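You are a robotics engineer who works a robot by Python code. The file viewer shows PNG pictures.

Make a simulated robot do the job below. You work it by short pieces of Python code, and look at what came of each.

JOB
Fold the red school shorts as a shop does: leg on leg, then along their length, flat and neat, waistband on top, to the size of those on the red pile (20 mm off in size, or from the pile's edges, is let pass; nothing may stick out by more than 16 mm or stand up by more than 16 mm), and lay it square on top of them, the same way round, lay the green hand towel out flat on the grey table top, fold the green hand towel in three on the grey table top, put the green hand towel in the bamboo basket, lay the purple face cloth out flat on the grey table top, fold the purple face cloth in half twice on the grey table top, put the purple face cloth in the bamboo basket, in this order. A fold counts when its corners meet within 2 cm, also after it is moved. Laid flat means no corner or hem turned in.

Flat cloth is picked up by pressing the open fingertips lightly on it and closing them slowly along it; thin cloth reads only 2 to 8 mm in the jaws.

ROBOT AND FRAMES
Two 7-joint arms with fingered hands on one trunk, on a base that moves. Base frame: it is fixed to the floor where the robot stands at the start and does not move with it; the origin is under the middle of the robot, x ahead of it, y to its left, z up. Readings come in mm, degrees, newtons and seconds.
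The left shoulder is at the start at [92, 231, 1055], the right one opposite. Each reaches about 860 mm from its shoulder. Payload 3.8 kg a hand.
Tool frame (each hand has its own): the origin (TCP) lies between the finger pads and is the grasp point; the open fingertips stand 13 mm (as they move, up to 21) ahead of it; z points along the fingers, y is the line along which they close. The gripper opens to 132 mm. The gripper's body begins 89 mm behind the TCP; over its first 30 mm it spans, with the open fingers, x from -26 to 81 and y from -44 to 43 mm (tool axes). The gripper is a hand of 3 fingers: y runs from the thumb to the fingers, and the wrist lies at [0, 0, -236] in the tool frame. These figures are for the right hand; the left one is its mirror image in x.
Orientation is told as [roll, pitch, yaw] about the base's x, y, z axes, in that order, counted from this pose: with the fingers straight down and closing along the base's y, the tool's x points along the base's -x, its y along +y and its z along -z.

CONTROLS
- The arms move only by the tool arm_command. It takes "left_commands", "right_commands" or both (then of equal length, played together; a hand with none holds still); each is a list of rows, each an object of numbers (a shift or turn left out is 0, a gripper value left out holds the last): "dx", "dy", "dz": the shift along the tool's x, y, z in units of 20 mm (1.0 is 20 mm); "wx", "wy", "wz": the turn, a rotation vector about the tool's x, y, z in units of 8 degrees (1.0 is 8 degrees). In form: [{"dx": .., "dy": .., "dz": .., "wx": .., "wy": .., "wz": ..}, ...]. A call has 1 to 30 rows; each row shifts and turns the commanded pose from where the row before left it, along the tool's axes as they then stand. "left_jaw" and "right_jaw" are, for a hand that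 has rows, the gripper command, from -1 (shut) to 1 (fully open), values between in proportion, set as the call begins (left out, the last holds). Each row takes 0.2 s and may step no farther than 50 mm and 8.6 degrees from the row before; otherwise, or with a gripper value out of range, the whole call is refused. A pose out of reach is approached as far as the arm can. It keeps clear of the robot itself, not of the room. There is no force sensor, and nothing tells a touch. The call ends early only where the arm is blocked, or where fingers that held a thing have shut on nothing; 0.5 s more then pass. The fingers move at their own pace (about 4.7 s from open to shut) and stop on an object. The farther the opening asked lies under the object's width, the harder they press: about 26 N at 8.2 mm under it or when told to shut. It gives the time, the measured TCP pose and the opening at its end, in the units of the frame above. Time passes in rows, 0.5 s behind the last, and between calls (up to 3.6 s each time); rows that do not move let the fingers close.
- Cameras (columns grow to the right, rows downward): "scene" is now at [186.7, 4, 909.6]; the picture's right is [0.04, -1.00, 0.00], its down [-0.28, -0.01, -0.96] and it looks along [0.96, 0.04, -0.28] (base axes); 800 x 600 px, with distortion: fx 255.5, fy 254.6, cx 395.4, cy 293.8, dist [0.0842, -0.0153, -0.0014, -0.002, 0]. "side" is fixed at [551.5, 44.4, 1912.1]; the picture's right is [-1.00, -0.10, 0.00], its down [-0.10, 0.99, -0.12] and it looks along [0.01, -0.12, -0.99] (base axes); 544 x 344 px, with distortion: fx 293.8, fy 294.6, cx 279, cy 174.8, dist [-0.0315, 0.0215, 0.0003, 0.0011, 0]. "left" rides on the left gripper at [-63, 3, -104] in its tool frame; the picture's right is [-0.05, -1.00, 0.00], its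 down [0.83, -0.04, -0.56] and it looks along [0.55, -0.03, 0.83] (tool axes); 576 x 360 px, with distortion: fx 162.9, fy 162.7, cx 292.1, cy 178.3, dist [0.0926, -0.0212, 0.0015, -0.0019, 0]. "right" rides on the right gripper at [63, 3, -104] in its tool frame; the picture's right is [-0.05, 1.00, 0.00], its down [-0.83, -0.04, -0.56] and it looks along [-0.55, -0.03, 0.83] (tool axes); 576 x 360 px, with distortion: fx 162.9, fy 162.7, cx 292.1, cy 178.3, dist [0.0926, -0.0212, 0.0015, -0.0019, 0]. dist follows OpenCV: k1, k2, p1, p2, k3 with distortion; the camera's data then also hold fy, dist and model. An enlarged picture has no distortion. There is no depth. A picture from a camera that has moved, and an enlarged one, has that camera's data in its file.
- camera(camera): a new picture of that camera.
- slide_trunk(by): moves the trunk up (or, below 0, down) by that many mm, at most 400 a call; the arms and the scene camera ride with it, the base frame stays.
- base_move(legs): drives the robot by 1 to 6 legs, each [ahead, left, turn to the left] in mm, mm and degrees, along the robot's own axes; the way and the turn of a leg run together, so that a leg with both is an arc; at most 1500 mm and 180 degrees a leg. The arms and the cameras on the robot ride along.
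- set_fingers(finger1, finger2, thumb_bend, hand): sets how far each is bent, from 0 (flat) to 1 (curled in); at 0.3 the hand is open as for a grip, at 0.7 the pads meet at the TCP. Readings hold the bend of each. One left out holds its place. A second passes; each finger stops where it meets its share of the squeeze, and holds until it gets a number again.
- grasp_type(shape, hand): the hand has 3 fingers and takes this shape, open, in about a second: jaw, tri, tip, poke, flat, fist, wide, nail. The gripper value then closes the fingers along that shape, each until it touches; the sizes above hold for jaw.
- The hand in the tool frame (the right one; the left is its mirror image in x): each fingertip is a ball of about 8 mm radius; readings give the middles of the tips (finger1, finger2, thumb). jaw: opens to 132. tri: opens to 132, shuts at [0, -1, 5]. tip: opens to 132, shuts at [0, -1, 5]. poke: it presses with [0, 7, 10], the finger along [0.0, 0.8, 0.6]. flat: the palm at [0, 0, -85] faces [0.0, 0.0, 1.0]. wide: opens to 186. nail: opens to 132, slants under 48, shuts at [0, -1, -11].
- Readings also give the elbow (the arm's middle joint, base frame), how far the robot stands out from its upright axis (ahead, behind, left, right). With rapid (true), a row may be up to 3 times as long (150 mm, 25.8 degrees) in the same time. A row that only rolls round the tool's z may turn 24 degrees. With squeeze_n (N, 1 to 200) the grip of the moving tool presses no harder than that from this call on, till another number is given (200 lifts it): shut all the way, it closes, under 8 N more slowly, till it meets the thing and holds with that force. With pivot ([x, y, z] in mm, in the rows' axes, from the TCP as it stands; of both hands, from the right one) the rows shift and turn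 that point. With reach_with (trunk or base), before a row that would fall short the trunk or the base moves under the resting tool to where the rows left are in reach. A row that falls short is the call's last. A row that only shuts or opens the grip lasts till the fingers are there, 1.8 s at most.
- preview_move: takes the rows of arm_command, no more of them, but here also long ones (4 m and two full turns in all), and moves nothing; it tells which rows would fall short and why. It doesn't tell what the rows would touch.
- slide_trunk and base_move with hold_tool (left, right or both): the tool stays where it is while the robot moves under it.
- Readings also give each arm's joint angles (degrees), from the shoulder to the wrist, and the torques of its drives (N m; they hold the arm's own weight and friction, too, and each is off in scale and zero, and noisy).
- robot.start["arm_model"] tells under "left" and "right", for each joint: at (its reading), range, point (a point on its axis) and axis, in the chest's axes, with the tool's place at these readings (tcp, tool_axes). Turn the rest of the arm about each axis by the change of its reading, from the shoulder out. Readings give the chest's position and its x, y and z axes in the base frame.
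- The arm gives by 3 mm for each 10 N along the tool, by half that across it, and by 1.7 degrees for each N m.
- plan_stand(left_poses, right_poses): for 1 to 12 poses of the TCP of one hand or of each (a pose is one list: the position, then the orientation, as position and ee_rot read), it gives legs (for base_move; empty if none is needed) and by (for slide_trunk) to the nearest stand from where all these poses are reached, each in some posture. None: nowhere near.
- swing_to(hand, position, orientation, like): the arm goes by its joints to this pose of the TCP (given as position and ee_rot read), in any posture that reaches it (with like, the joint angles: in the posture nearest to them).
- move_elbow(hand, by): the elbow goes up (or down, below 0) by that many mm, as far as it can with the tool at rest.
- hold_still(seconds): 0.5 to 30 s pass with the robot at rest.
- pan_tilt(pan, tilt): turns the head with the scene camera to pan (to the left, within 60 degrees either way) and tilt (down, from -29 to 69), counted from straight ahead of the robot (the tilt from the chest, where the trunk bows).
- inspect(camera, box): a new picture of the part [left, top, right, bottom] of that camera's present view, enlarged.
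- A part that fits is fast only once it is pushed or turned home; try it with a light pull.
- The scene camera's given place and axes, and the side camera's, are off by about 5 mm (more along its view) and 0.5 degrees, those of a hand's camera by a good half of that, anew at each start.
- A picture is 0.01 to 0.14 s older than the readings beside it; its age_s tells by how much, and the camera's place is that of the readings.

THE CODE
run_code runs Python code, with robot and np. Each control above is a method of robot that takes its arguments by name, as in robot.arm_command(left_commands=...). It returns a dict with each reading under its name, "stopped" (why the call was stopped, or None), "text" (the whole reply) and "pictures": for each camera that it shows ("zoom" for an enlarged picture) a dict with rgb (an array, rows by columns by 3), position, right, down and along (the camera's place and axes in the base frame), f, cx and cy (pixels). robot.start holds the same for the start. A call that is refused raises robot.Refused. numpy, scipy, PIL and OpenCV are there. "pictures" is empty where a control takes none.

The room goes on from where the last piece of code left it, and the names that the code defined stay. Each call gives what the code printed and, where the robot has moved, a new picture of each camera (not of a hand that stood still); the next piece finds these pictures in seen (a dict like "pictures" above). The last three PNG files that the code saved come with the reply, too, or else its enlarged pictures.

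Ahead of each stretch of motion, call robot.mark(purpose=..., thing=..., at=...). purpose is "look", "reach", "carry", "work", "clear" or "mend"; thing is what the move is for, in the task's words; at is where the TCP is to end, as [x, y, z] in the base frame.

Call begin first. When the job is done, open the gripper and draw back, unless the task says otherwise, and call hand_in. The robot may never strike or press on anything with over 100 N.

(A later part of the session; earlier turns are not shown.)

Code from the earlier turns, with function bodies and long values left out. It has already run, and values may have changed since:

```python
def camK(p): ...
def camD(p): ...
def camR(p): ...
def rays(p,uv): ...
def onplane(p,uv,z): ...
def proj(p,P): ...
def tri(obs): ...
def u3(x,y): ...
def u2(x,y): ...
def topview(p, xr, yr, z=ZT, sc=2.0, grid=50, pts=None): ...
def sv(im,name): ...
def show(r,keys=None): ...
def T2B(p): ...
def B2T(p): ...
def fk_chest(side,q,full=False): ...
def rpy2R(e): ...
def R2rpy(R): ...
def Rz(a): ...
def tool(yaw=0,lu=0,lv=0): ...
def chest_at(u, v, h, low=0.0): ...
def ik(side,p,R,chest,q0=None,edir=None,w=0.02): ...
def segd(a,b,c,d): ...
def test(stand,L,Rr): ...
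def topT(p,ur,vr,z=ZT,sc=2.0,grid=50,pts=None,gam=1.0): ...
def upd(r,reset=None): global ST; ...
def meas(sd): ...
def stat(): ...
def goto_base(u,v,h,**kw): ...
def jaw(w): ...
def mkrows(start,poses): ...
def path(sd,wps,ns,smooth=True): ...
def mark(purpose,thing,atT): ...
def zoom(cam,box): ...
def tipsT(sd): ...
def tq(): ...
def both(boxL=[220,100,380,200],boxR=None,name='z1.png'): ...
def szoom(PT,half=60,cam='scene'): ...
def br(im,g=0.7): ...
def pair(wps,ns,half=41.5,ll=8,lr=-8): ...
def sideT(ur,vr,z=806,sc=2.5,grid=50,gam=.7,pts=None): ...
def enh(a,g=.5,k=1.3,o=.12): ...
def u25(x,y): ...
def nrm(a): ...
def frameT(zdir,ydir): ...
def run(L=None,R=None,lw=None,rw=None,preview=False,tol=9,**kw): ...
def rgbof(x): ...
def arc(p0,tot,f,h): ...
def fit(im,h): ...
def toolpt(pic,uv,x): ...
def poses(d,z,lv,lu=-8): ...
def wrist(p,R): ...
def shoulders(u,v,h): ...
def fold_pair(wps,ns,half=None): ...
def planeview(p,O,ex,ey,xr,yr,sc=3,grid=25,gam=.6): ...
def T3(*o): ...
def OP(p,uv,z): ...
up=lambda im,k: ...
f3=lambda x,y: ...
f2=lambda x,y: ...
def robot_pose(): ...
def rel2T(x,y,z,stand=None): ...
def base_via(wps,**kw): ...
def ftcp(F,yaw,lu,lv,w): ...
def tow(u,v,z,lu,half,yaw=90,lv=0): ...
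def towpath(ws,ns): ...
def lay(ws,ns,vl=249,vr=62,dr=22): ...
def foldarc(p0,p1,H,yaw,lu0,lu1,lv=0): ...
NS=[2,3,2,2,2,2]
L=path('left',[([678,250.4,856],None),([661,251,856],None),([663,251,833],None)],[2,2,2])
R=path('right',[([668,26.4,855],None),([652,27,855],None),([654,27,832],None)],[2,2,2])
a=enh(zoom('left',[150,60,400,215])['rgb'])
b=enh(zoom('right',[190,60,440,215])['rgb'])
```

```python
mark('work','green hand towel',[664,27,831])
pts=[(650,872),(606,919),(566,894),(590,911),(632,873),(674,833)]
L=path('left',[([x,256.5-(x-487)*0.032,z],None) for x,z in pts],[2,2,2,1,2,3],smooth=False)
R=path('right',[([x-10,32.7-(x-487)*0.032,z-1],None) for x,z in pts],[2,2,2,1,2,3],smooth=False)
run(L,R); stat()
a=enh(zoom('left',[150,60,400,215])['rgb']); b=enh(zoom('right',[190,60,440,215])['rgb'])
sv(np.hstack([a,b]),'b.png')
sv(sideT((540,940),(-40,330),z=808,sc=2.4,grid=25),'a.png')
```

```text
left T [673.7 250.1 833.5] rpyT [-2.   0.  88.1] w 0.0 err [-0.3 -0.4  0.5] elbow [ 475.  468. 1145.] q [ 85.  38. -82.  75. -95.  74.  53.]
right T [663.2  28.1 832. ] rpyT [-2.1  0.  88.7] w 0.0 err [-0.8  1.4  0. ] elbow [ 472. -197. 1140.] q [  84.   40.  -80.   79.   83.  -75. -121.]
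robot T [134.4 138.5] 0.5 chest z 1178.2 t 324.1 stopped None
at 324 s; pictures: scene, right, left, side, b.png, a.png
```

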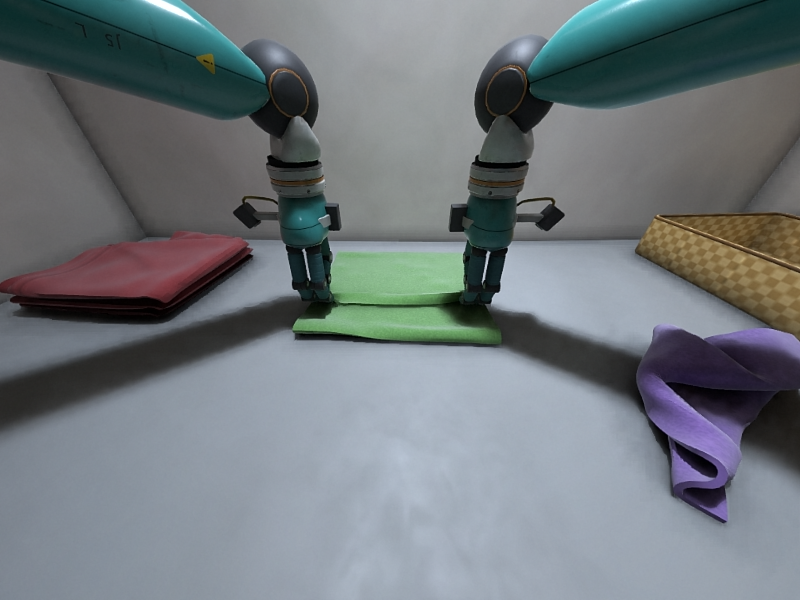

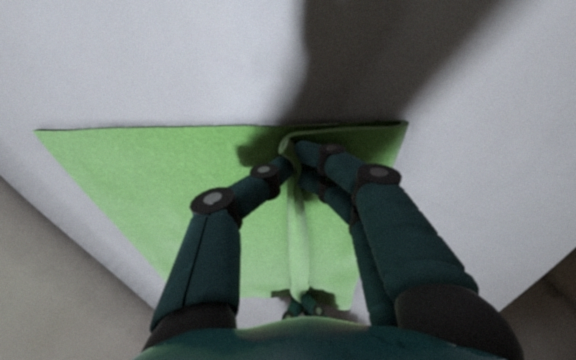

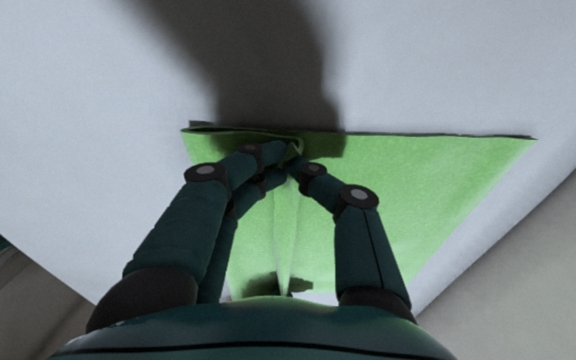

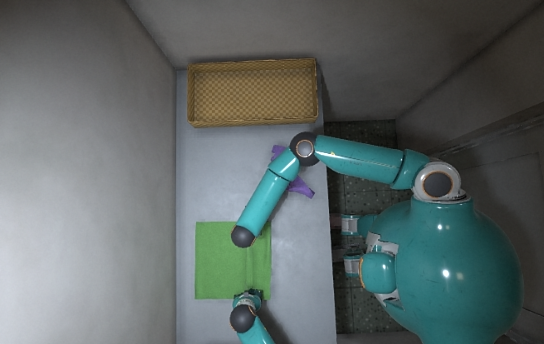

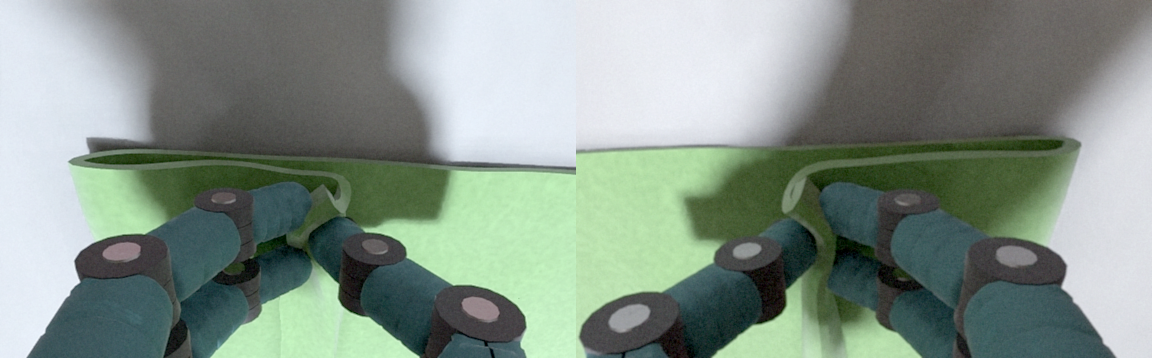

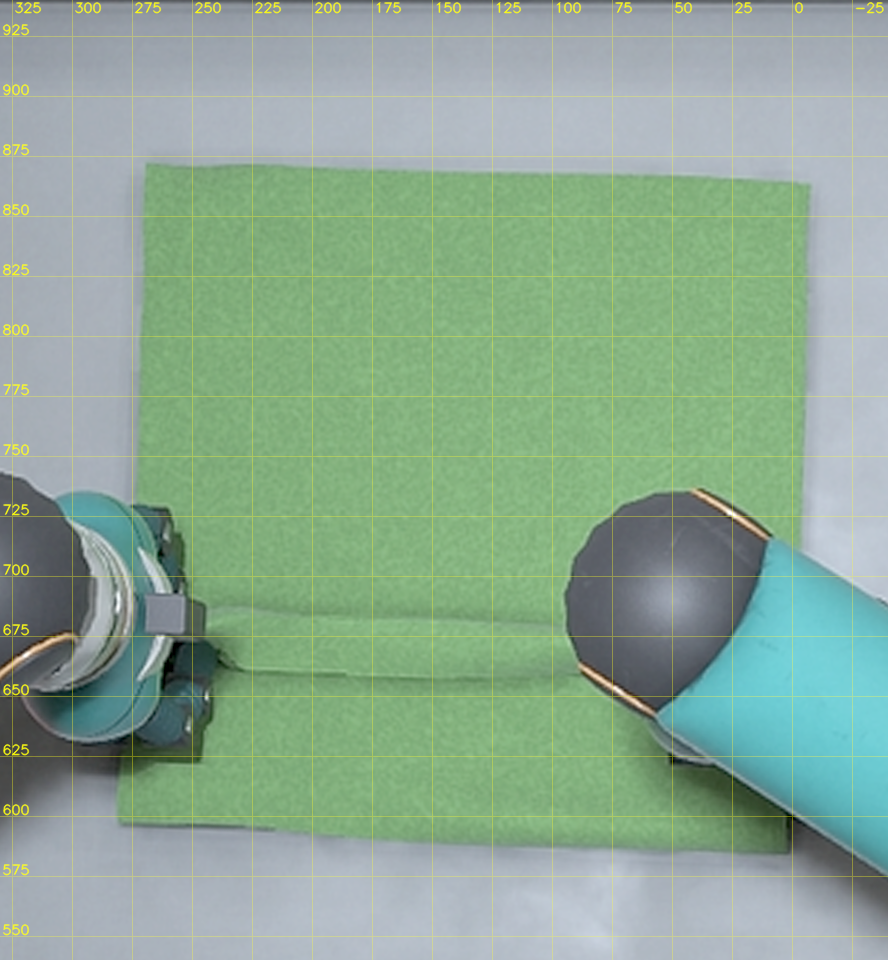

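```python
mark('clear','green hand towel',[720,24,920])
L=path('left',[([680,250,833],None),([708,249,833],None),([722,248,865],None),([745,247,935],tool(89,-3,1))],[2,3,1,3])
R=path('right',[([670,26.5,832],None),([698,25.5,832],None),([712,24,865],None),([737,21,935],tool(89,-3,-1))],[2,3,1,3])
run(L,R,lw=38,rw=38)
sv(sideT((540,940),(-40,330),z=808,sc=2.4,grid=25),'a.png')
sv(br(zoom('scene',[270,225,530,365])['rgb']),'b.png')
```

```text
at 326 s; pictures: scene, right, left, side, a.png, b.png
```

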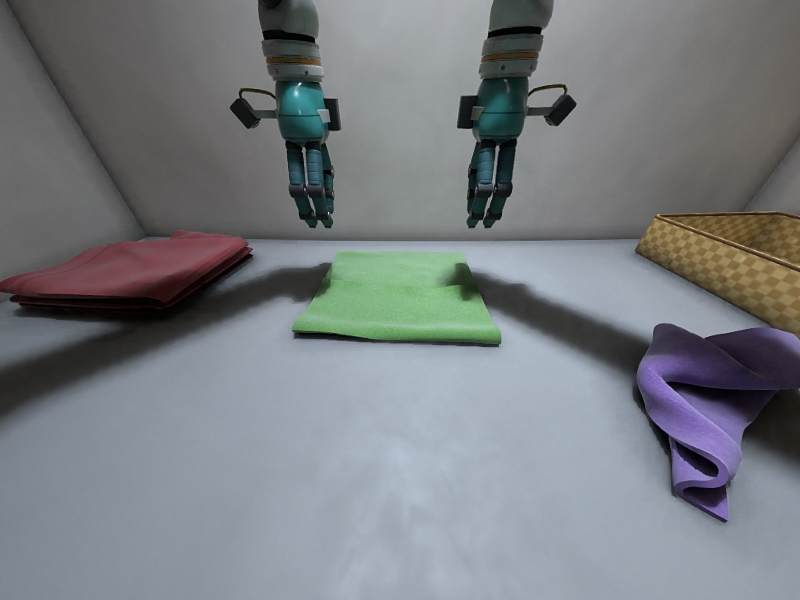

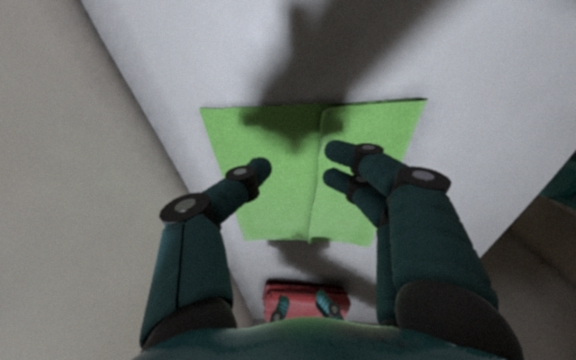

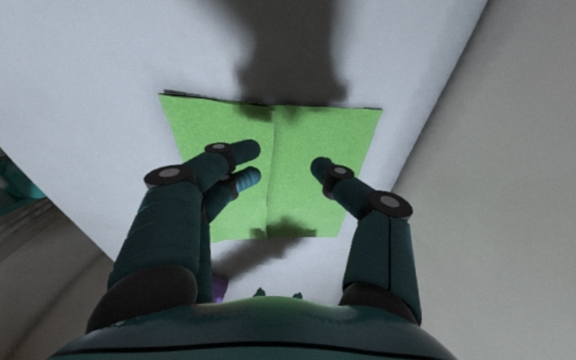

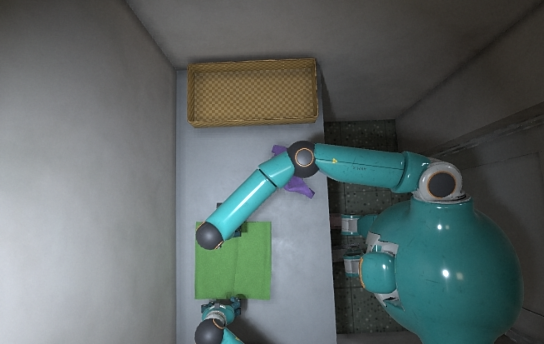

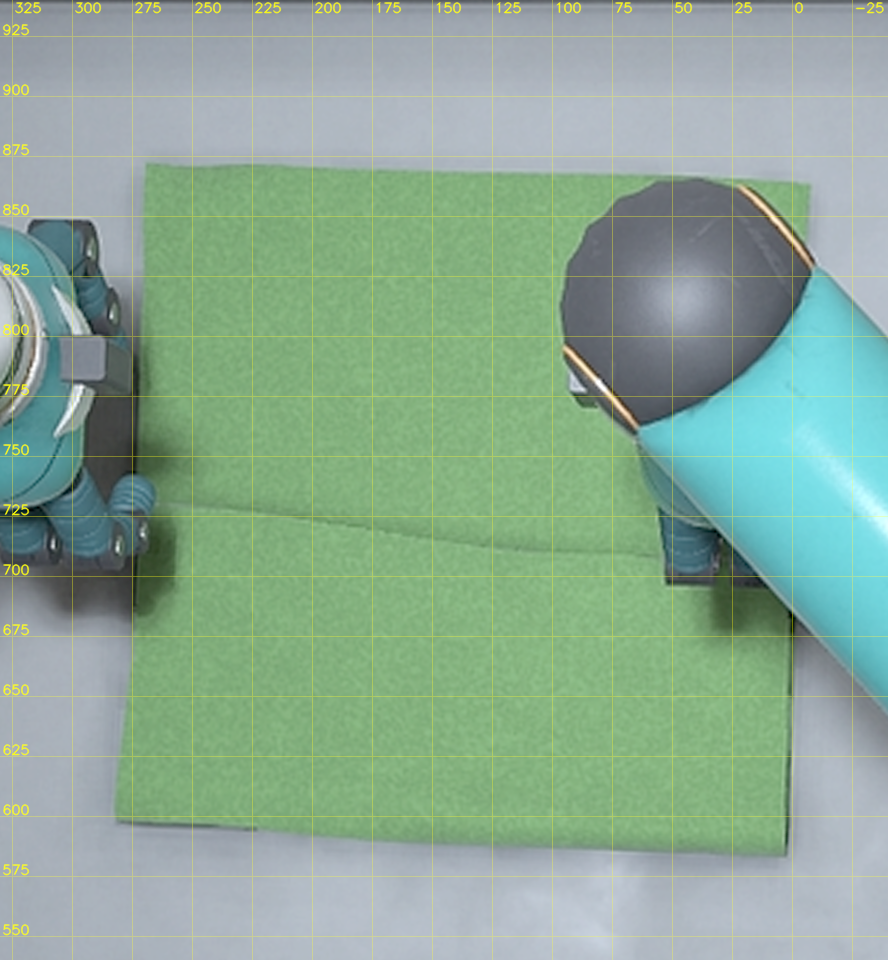

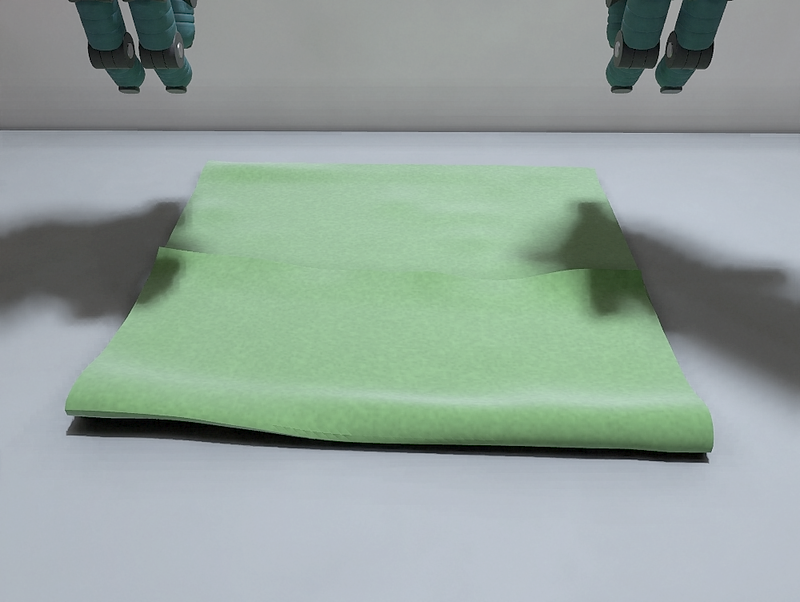

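```python
mark('reach','green hand towel',[846,17,818])
r=base_via([(224,136,0)]); r=robot.slide_trunk(by=-65); upd(r,reset=('left','right')); stat()
a=topT(zoom('left',[200,50,410,190]),(810,920),(200,310),z=803,sc=5,grid=10,gam=.7,pts=[t[:2] for t in tipsT('left')]) 
b=topT(zoom('right',[170,50,380,190]),(810,920),(-40,70),z=803,sc=5,grid=10,gam=.7,pts=[t[:2] for t in tipsT('right')])
sv(np.hstack([a,b]),'b.png')
```

```text
left T [837.  239.2 873. ] rpyT [-2.9  0.7 88.3] w 38.2 err [0. 0. 0.] elbow [ 618.  457. 1109.] q [104.  43. -71.  72. -93.  88.  50.]
right T [825.9  14.1 871.9] rpyT [-3.4 -0.8 88.8] w 38.2 err [0. 0. 0.] elbow [ 604. -196. 1050.] q [  92.   40.  -50.   77.   71. -100. -129.]
robot T [226.9 138.9] -0.4 chest z 1110.1 t 329.4 stopped None
at 329 s; pictures: scene, right, left, side, b.png
```

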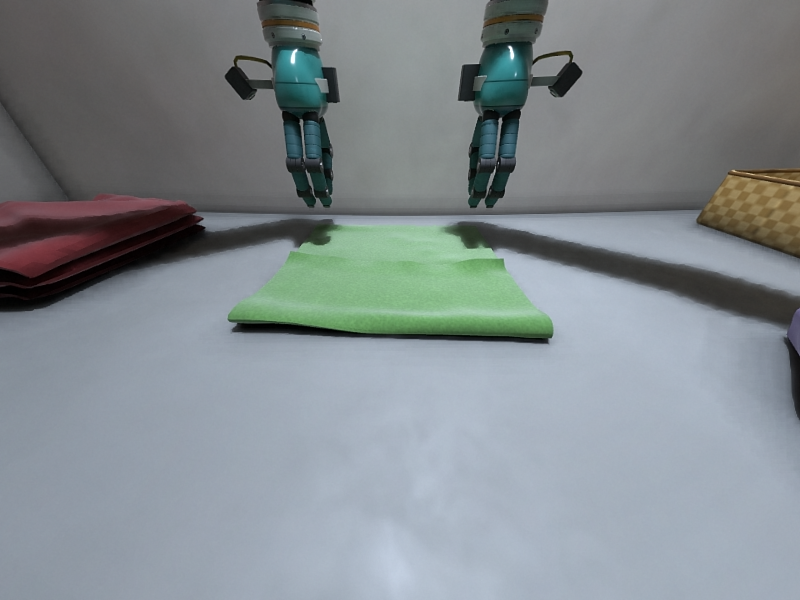

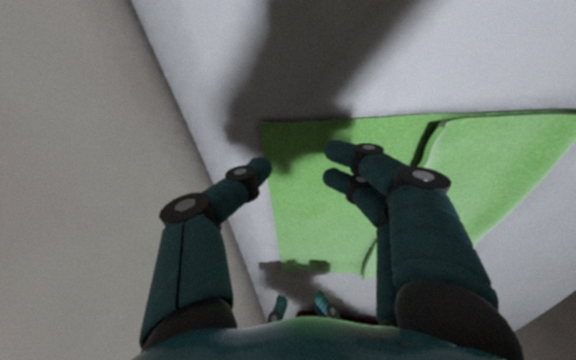

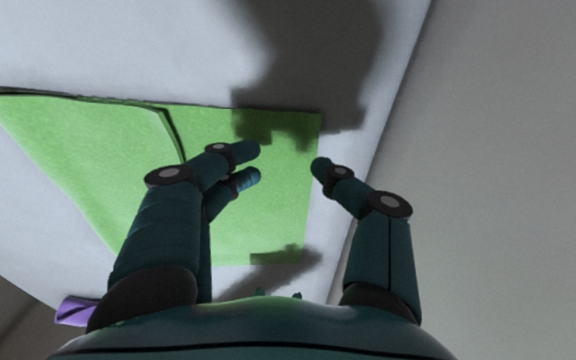

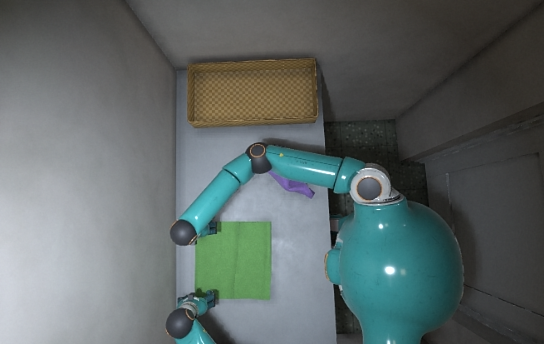

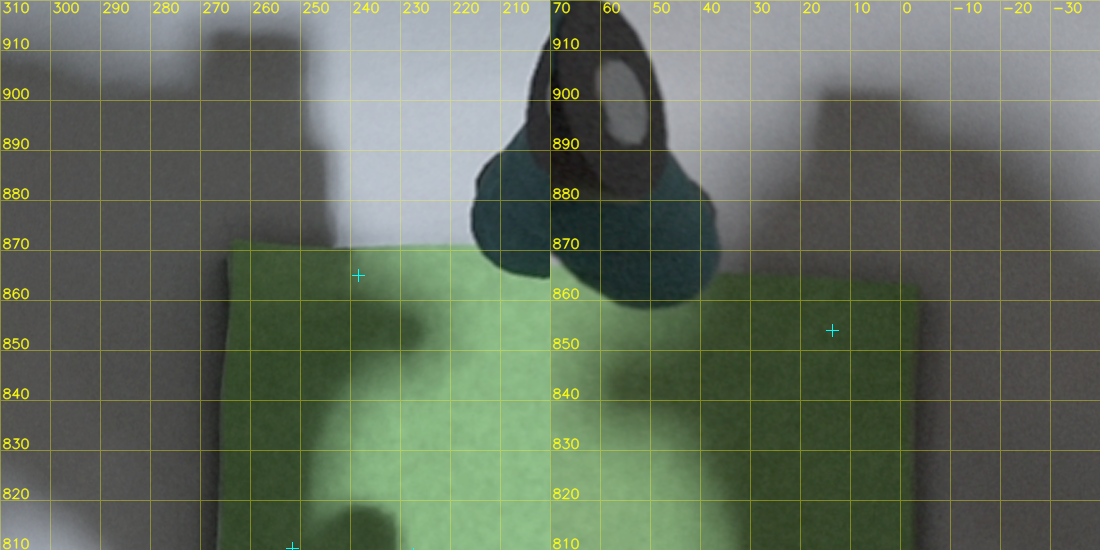

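```python
L=path('left',[([853,243,836],tool(89,3,0)),([856,243,819.5],None)],[2,2])
R=path('right',[([846,18,836],tool(88,3,0)),([849,18,817.5],None)],[2,2])
run(L,R); stat()
L=path('left',[([843,243.3,819.5],tool(89,2.5,0))],[8]); R=path('right',[([836,18.4,817.5],tool(88,2.5,0))],[8])
run(L,R,lw=1,rw=1,squeeze_n=14); stat()
a=enh(zoom('left',[225,105,365,195])['rgb']); b=enh(zoom('right',[225,105,365,195])['rgb'])
sv(np.hstack([a,b]),'a.png')
```

```text
left T [856.  242.5 821. ] rpyT [ 2.8  0.5 89.2] w 39.1 err [-0.  -0.5  1.5] elbow [ 624.  415. 1083.] q [102.  35. -73.  53. -92.  87.  40.]
right T [849.4  18.  818.2] rpyT [ 2.8 -0.1 88. ] w 38.2 err [ 0.4 -0.   0.7] elbow [ 613. -149. 1040.] q [  93.   32.  -52.   56.   71.  -97. -139.]
robot T [227.  138.8] -0.4 chest z 1110.5 t 330.6 stopped None
left T [842.8 242.5 821.5] rpyT [ 2.7  0.6 89.1] w 0.2 err [-0.2 -0.8  2. ] elbow [ 622.  430. 1082.] q [101.  37. -72.  59. -92.  87.  43.]
right T [835.1  20.  819.5] rpyT [ 3.1 -0.3 88. ] w 0.0 err [-0.9  1.6  2. ] elbow [ 609. -160. 1034.] q [  92.   34.  -52.   61.   71.  -98. -136.]
robot T [227.  138.9] -0.4 chest z 1109.9 t 332.7 stopped None
at 333 s; pictures: scene, right, left, side, a.png
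```

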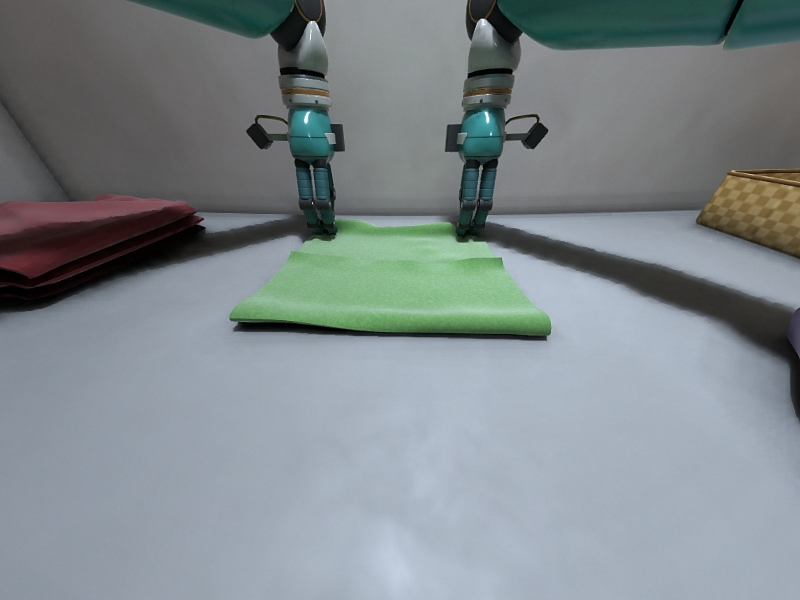

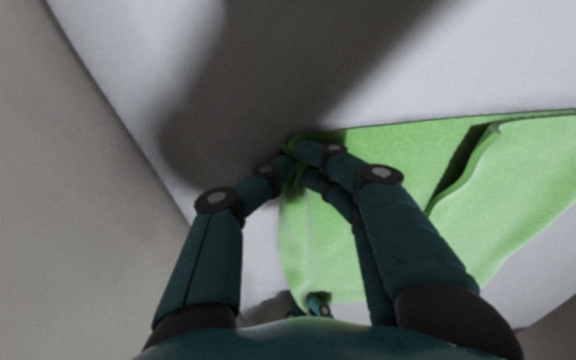

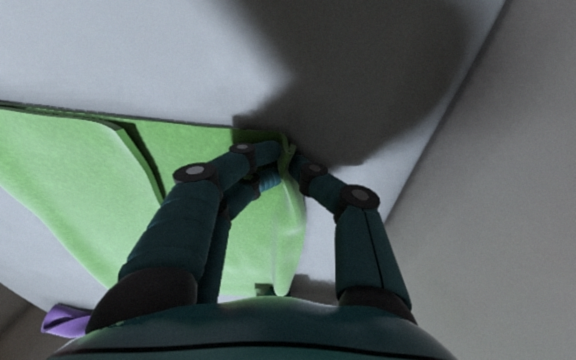

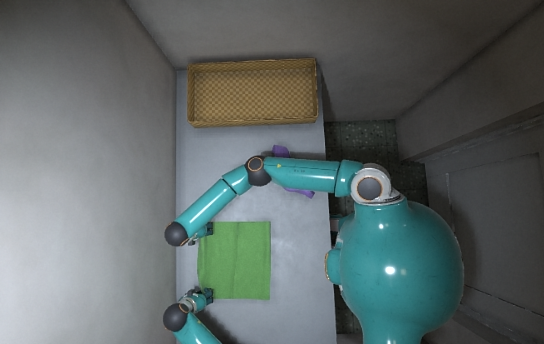

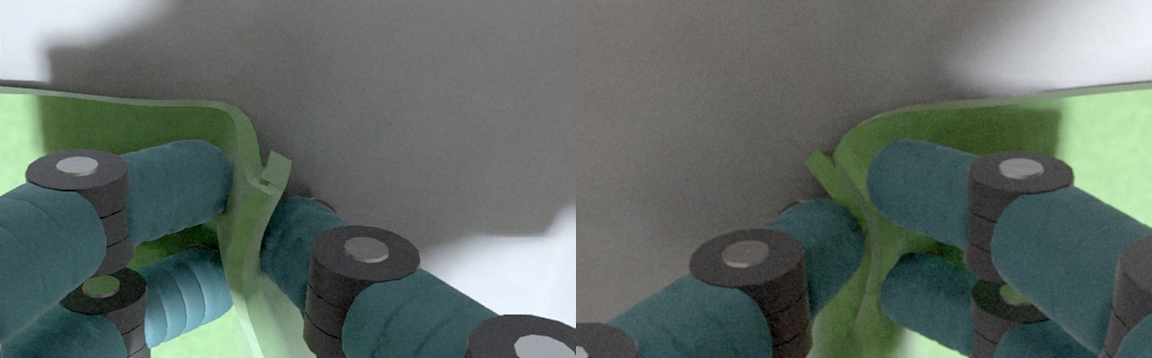

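```python
mark('work','green hand towel',[640,28,838])
def tri_path(p0,p1,H,yaw,lu0,lu1):
    p0=np.array(p0,float);p1=np.array(p1,float); d=p1-p0; D=np.linalg.norm(d[:2]); e=np.r_[d[:2]/D,0]
    za=p0[2]+H; a=D-(za-p1[2])          # apex so that the way down is 45 degrees
    P=[p0+e*a*0.12+[0,0,H*0.28],p0+e*a*0.62+[0,0,H*0.80],p0+e*a+[0,0,H*.97],p1-e*(za-p1[2])*0.5+[0,0,(za-p1[2])*0.5],p1]
    return [(p,tool(yaw,lu0+(lu1-lu0)*f,0)) for p,f in zip(P,(.1,.35,.55,.8,1))]
NS=[2,3,2,2,3]
L=path('left',tri_path([843,243.3,819.5],[655,253,839],92,88,2.5,0),NS)
R=path('right',tri_path([836,18.4,817.5],[642,27.5,838],93,88,2.5,0),NS)
run(L,R); stat()
a=enh(zoom('left',[190,60,440,215])['rgb']); b=enh(zoom('right',[150,60,400,215])['rgb'])
sv(np.hstack([a,b]),'b.png')
sv(sideT((540,840),(-40,330),z=812,sc=2.6,grid=25),'a.png')
```

```text
left T [655.1 253.5 837. ] rpyT [ 0.2  0.2 88.1] w 0.0 err [ 0.1  0.5 -2. ] elbow [ 579.  543. 1093.] q [ 94.  58. -71. 117. -95.  87.  79.]
right T [642.7  27.9 837. ] rpyT [ 0.5 -0.1 88. ] w 0.0 err [ 0.7  0.4 -1. ] elbow [ 576. -263. 1061.] q [ 89.  54. -64. 118.  82. -93. -96.]
robot T [227.  138.9] -0.4 chest z 1110.8 t 336.3 stopped None
at 336 s; pictures: scene, right, left, side, b.png, a.png
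```

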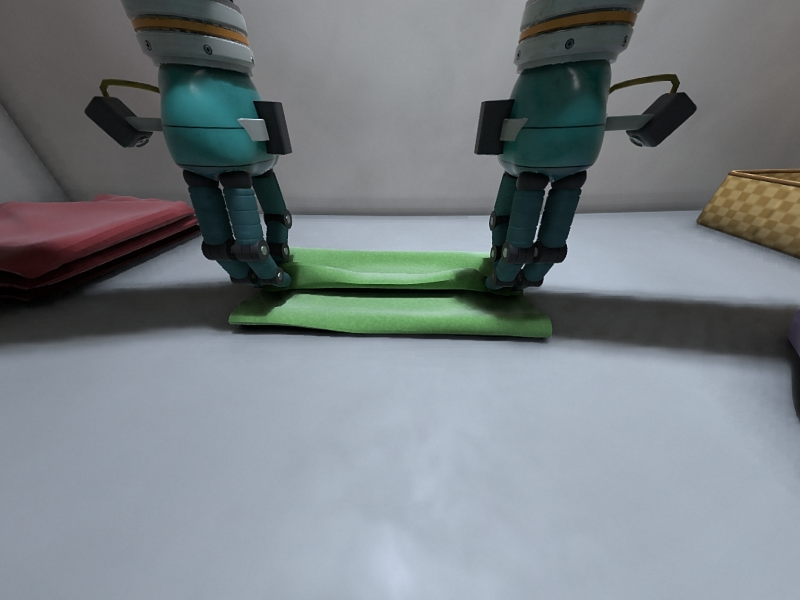

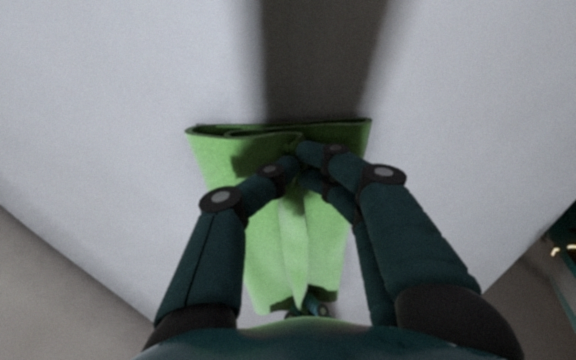

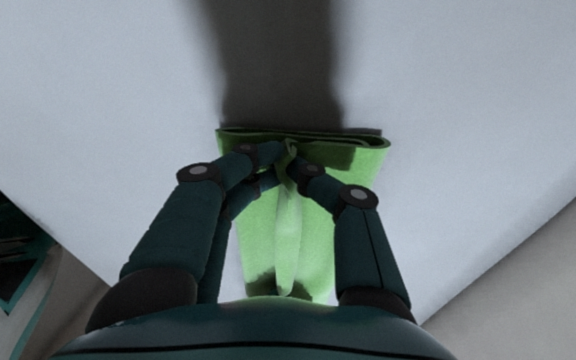

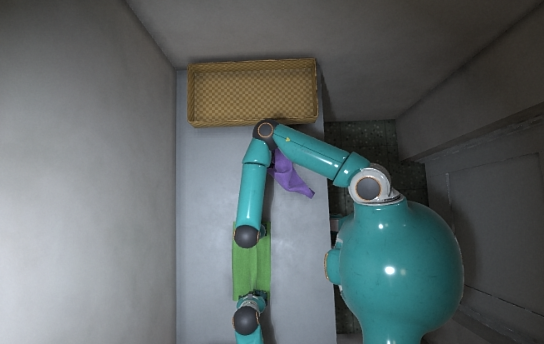

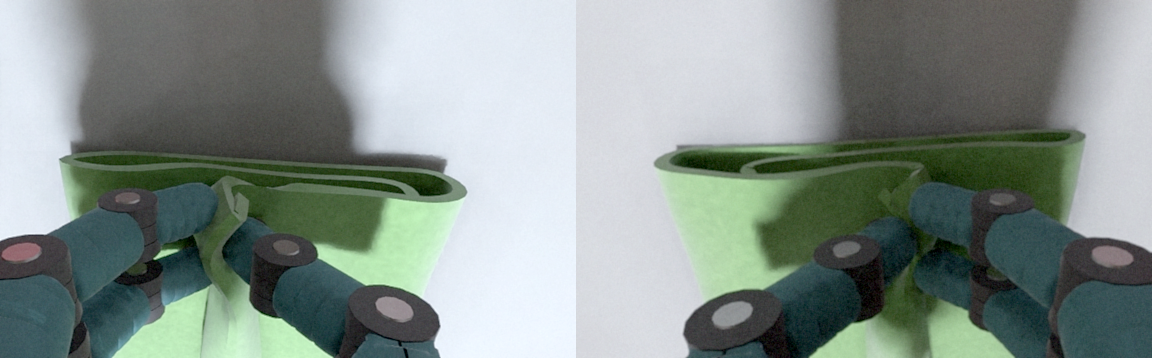

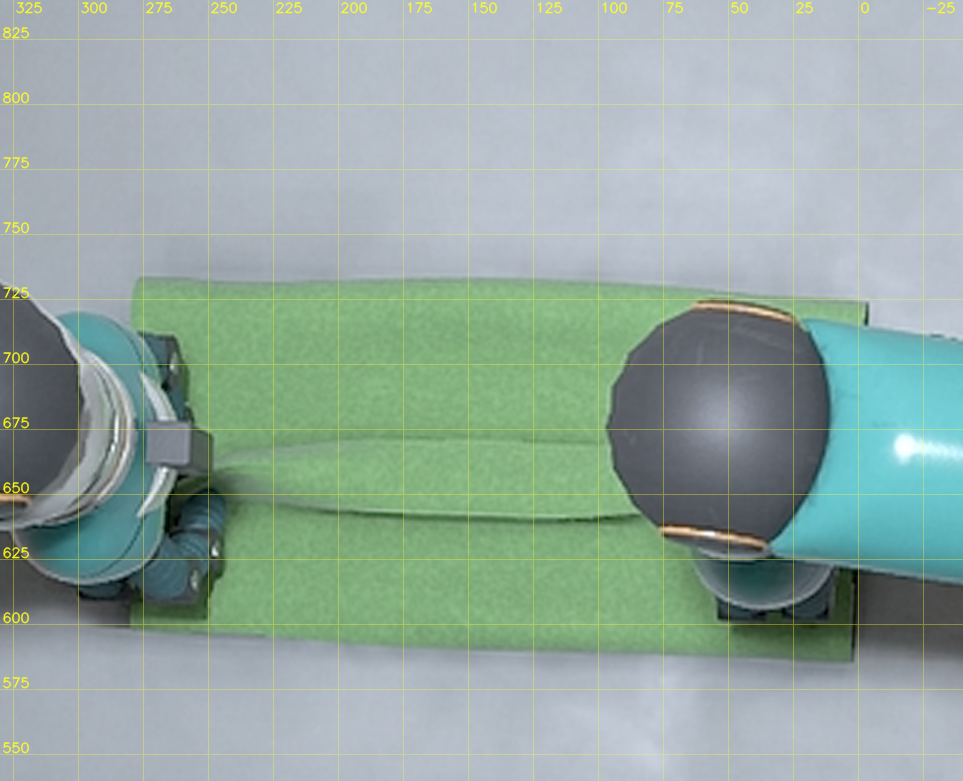

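```python
L=path('left',[([646,253.3,838],None)],[2]); R=path('right',[([633,27.8,837],None)],[2])
run(L,R)
mark('clear','green hand towel',[600,20,900])
L=path('left',[([641,253.5,839],None),([616,254,843],None),([608,256,870],None),([612,270,915],tool(88,-2,4))],[2,3,1,2])
R=path('right',[([628,28,838],None),([603,29,842],None),([595,27,870],None),([598,10,915],tool(88,-2,-4))],[2,3,1,2])
run(L,R,lw=34,rw=34); stat()
a=enh(zoom('left',[190,40,440,195])['rgb']); b=enh(zoom('right',[150,40,400,195])['rgb'])
sv(np.hstack([a,b]),'b.png')
sv(sideT((540,840),(-40,330),z=816,sc=2.6,grid=25),'a.png')
sv(br(zoom('scene',[205,220,575,370])['rgb']),'c.png')
```

```text
left T [611.9 271.  912.4] rpyT [-2.1  4.2 88. ] w 34.6 err [-0.1  1.  -2.6] elbow [ 550.  582. 1132.] q [ 97.  68. -62. 131. -86.  88.  83.]
right T [599.   10.5 913.7] rpyT [-1.5 -4.2 88. ] w 35.5 err [ 1.   0.5 -1.3] elbow [ 557. -299. 1101.] q [ 92.  63. -54. 132.  92. -95. -89.]
robot T [227.  138.9] -0.4 chest z 1110.8 t 339.3 stopped None
at 339 s; pictures: scene, right, left, side, b.png, a.png, c.png
```

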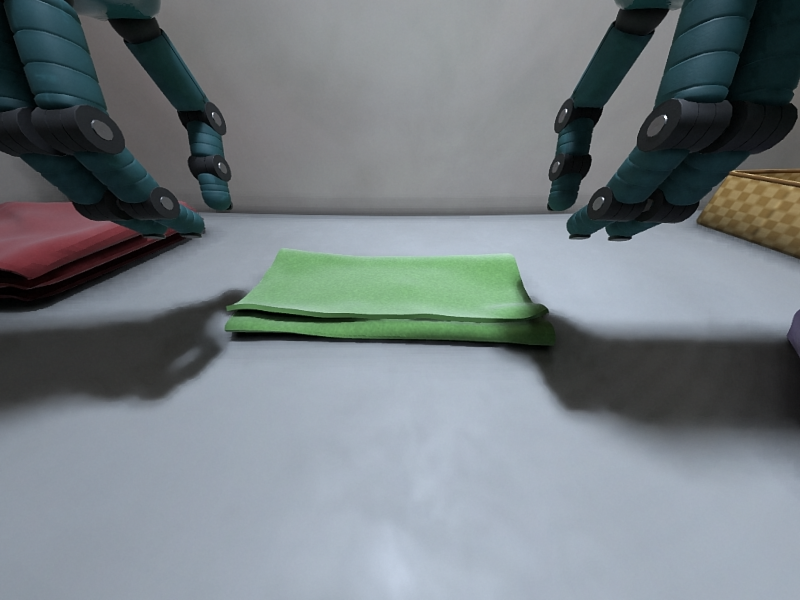

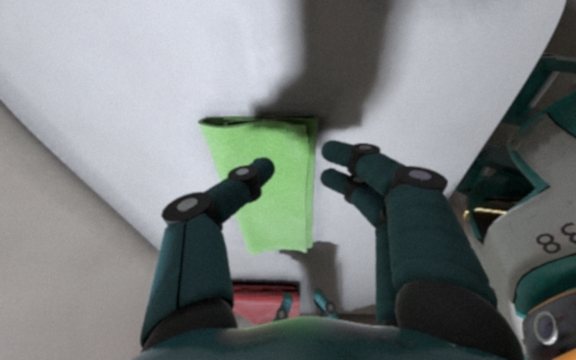

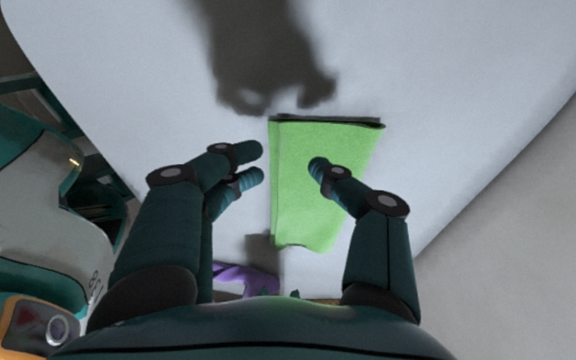

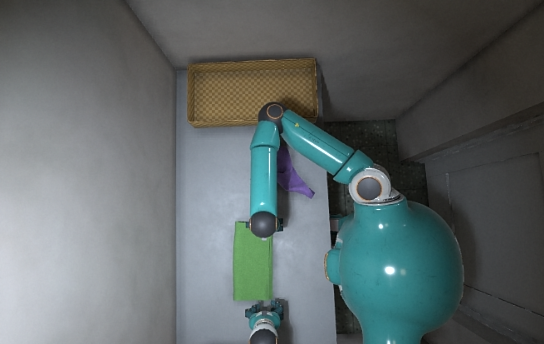

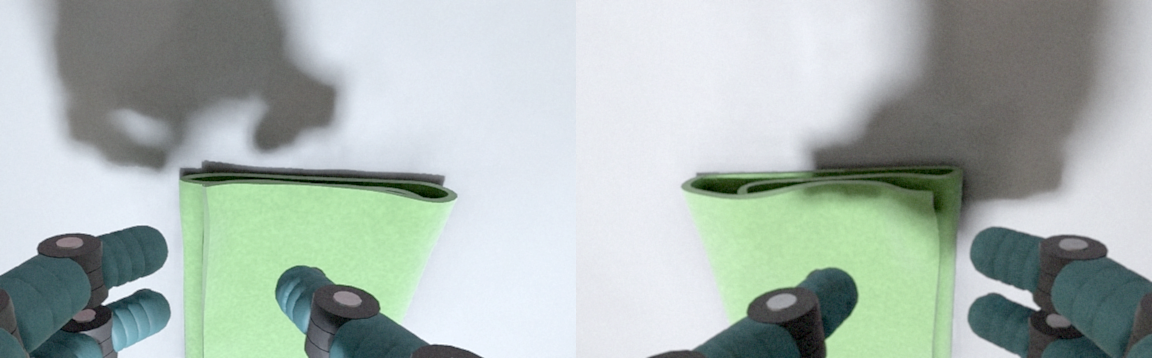

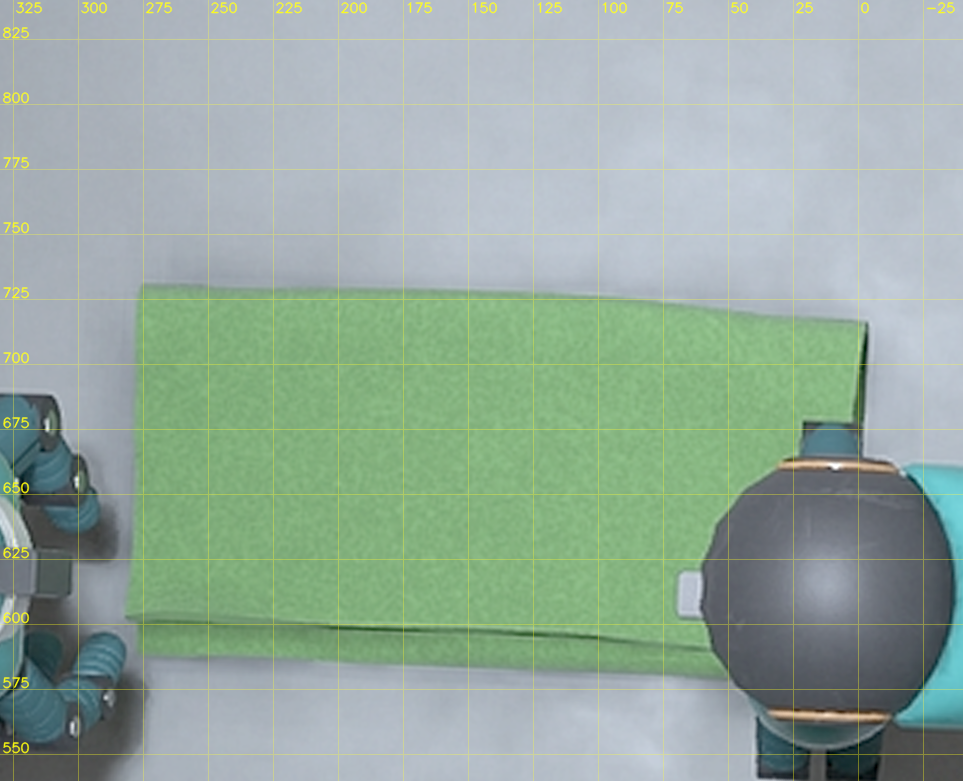

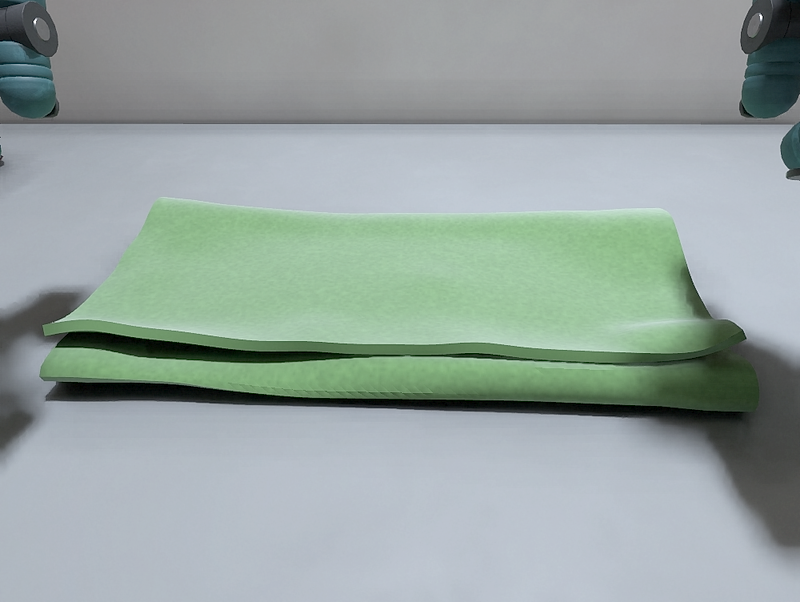

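```python
Lp=zoom('left',[262,95,392,150]); Rp=zoom('right',[192,95,322,150])
a=topT(Lp,(565,745),(255,300),z=812,sc=7,grid=10,gam=.6); b=topT(Rp,(565,745),(-20,25),z=812,sc=7,grid=10,gam=.6)
sv(np.hstack([a,b]),'a.png'); sv(np.vstack([up(enh(Lp['rgb']),2)[200:520],up(enh(Rp['rgb']),2)[200:520]]),'b.png')
print(B2T(Lp['position']),B2T(Rp['position']))
```

```text
[ 608.1  341.8 1012. ] [ 590.7  -59.8 1013.4]
at 339 s; pictures: a.png, b.png
```

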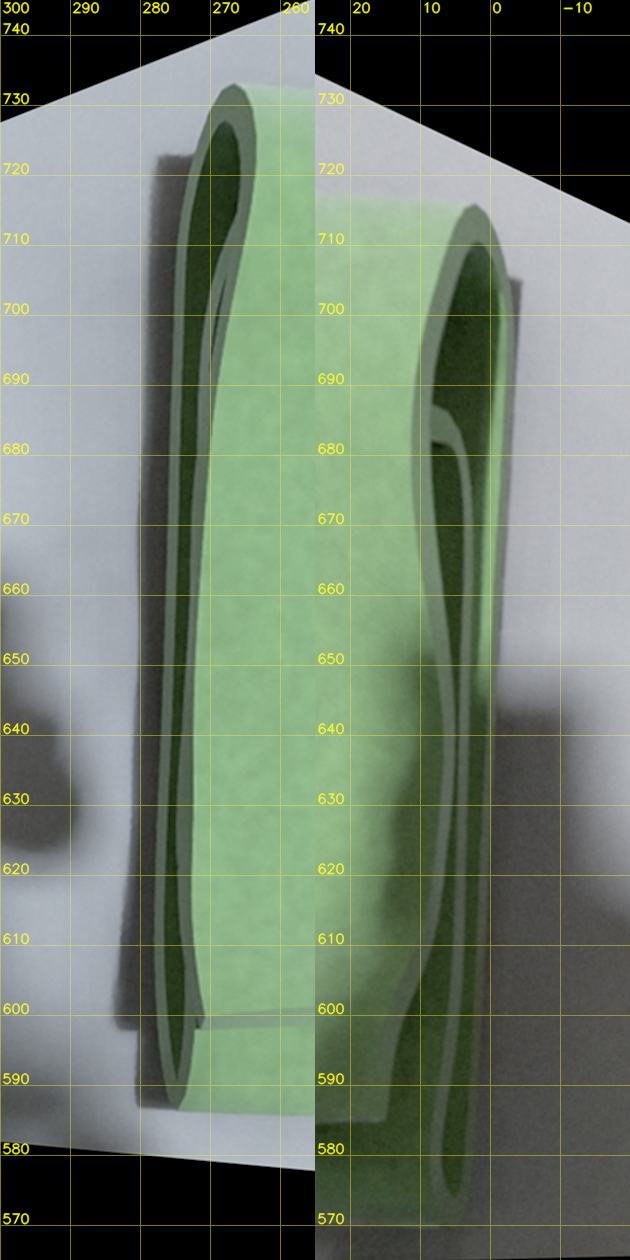

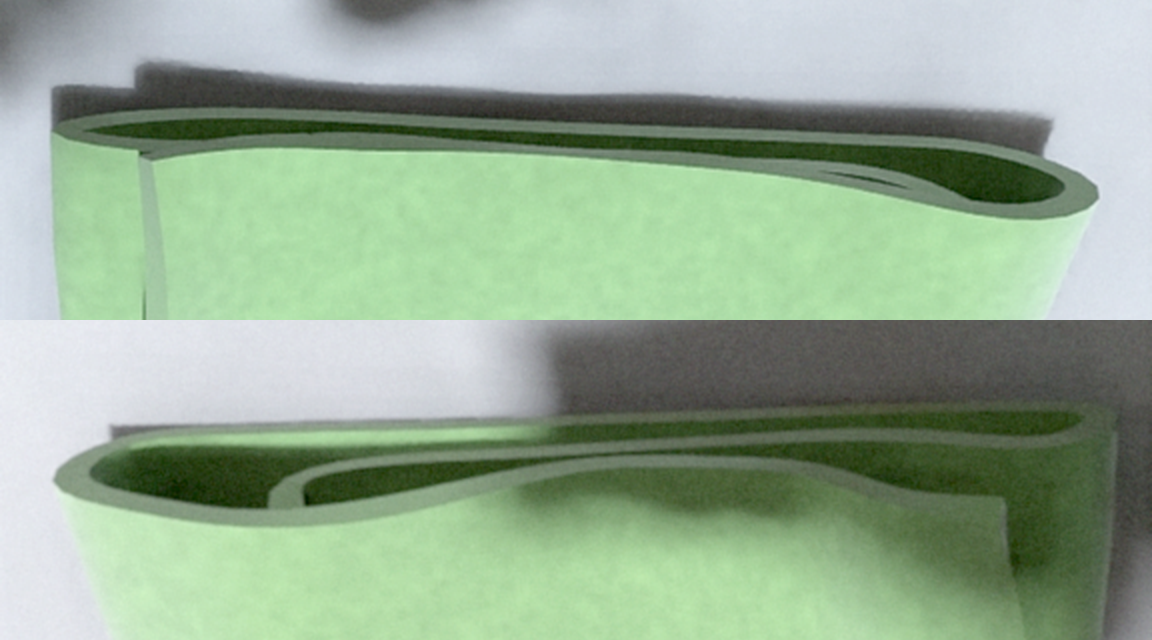

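```python
def ttcp(Tp,yaw,lu,lv,w):
    R=tool(yaw,lu,lv); return (np.array(Tp,float)-B2T(R@np.array([0,-(w+16)/2-1,4.])),R)
mark('mend','green hand towel',[586,25,832])
L=path('left',[ttcp([623,257,860],88,8,0,34.6),ttcp([623,257,824.5],88,10,0,34.6)],[3,3])
R=path('right',[ttcp([609,25,860],88,8,0,35.5),ttcp([609,25,823],88,10,0,35.5)],[3,3])
run(L,R); stat(); print(tipsT('left').round(1), tipsT('right').round(1))
a=enh(zoom('left',[225,105,365,195])['rgb']); b=enh(zoom('right',[225,105,365,195])['rgb'])
sv(up(np.hstack([a,b]),1),'a.png')
sv(np.hstack([enh(zoom('scene',[190,250,330,355])['rgb']),enh(zoom('scene',[460,255,600,360])['rgb'])]),'b.png')
```

```text
left T [598.1 258.2 831.4] rpyT [ 9.7  0.7 88. ] w 34.7 err [ 0.2  0.3 -1.6] elbow [ 573.  550. 1085.] q [ 92.  59. -70. 121. -88.  88.  80.]
right T [583.9  27.  830.9] rpyT [ 9.9  0.4 88.1] w 35.3 err [ 0.6  1.1 -0.7] elbow [ 572. -267. 1051.] q [ 87.  54. -64. 122.  89. -94. -92.]
robot T [227.  138.9] -0.4 chest z 1110.8 t 340.9 stopped None
[[573.8 271.7 830.8]
 [572.2 247.3 831.4]
 [623.2 257.3 822.6]] [[557.5  16.7 830.8]
 [559.2  39.7 830.5]
 [608.9  25.9 822.5]]
at 341 s; pictures: scene, right, left, side, a.png, b.png
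```

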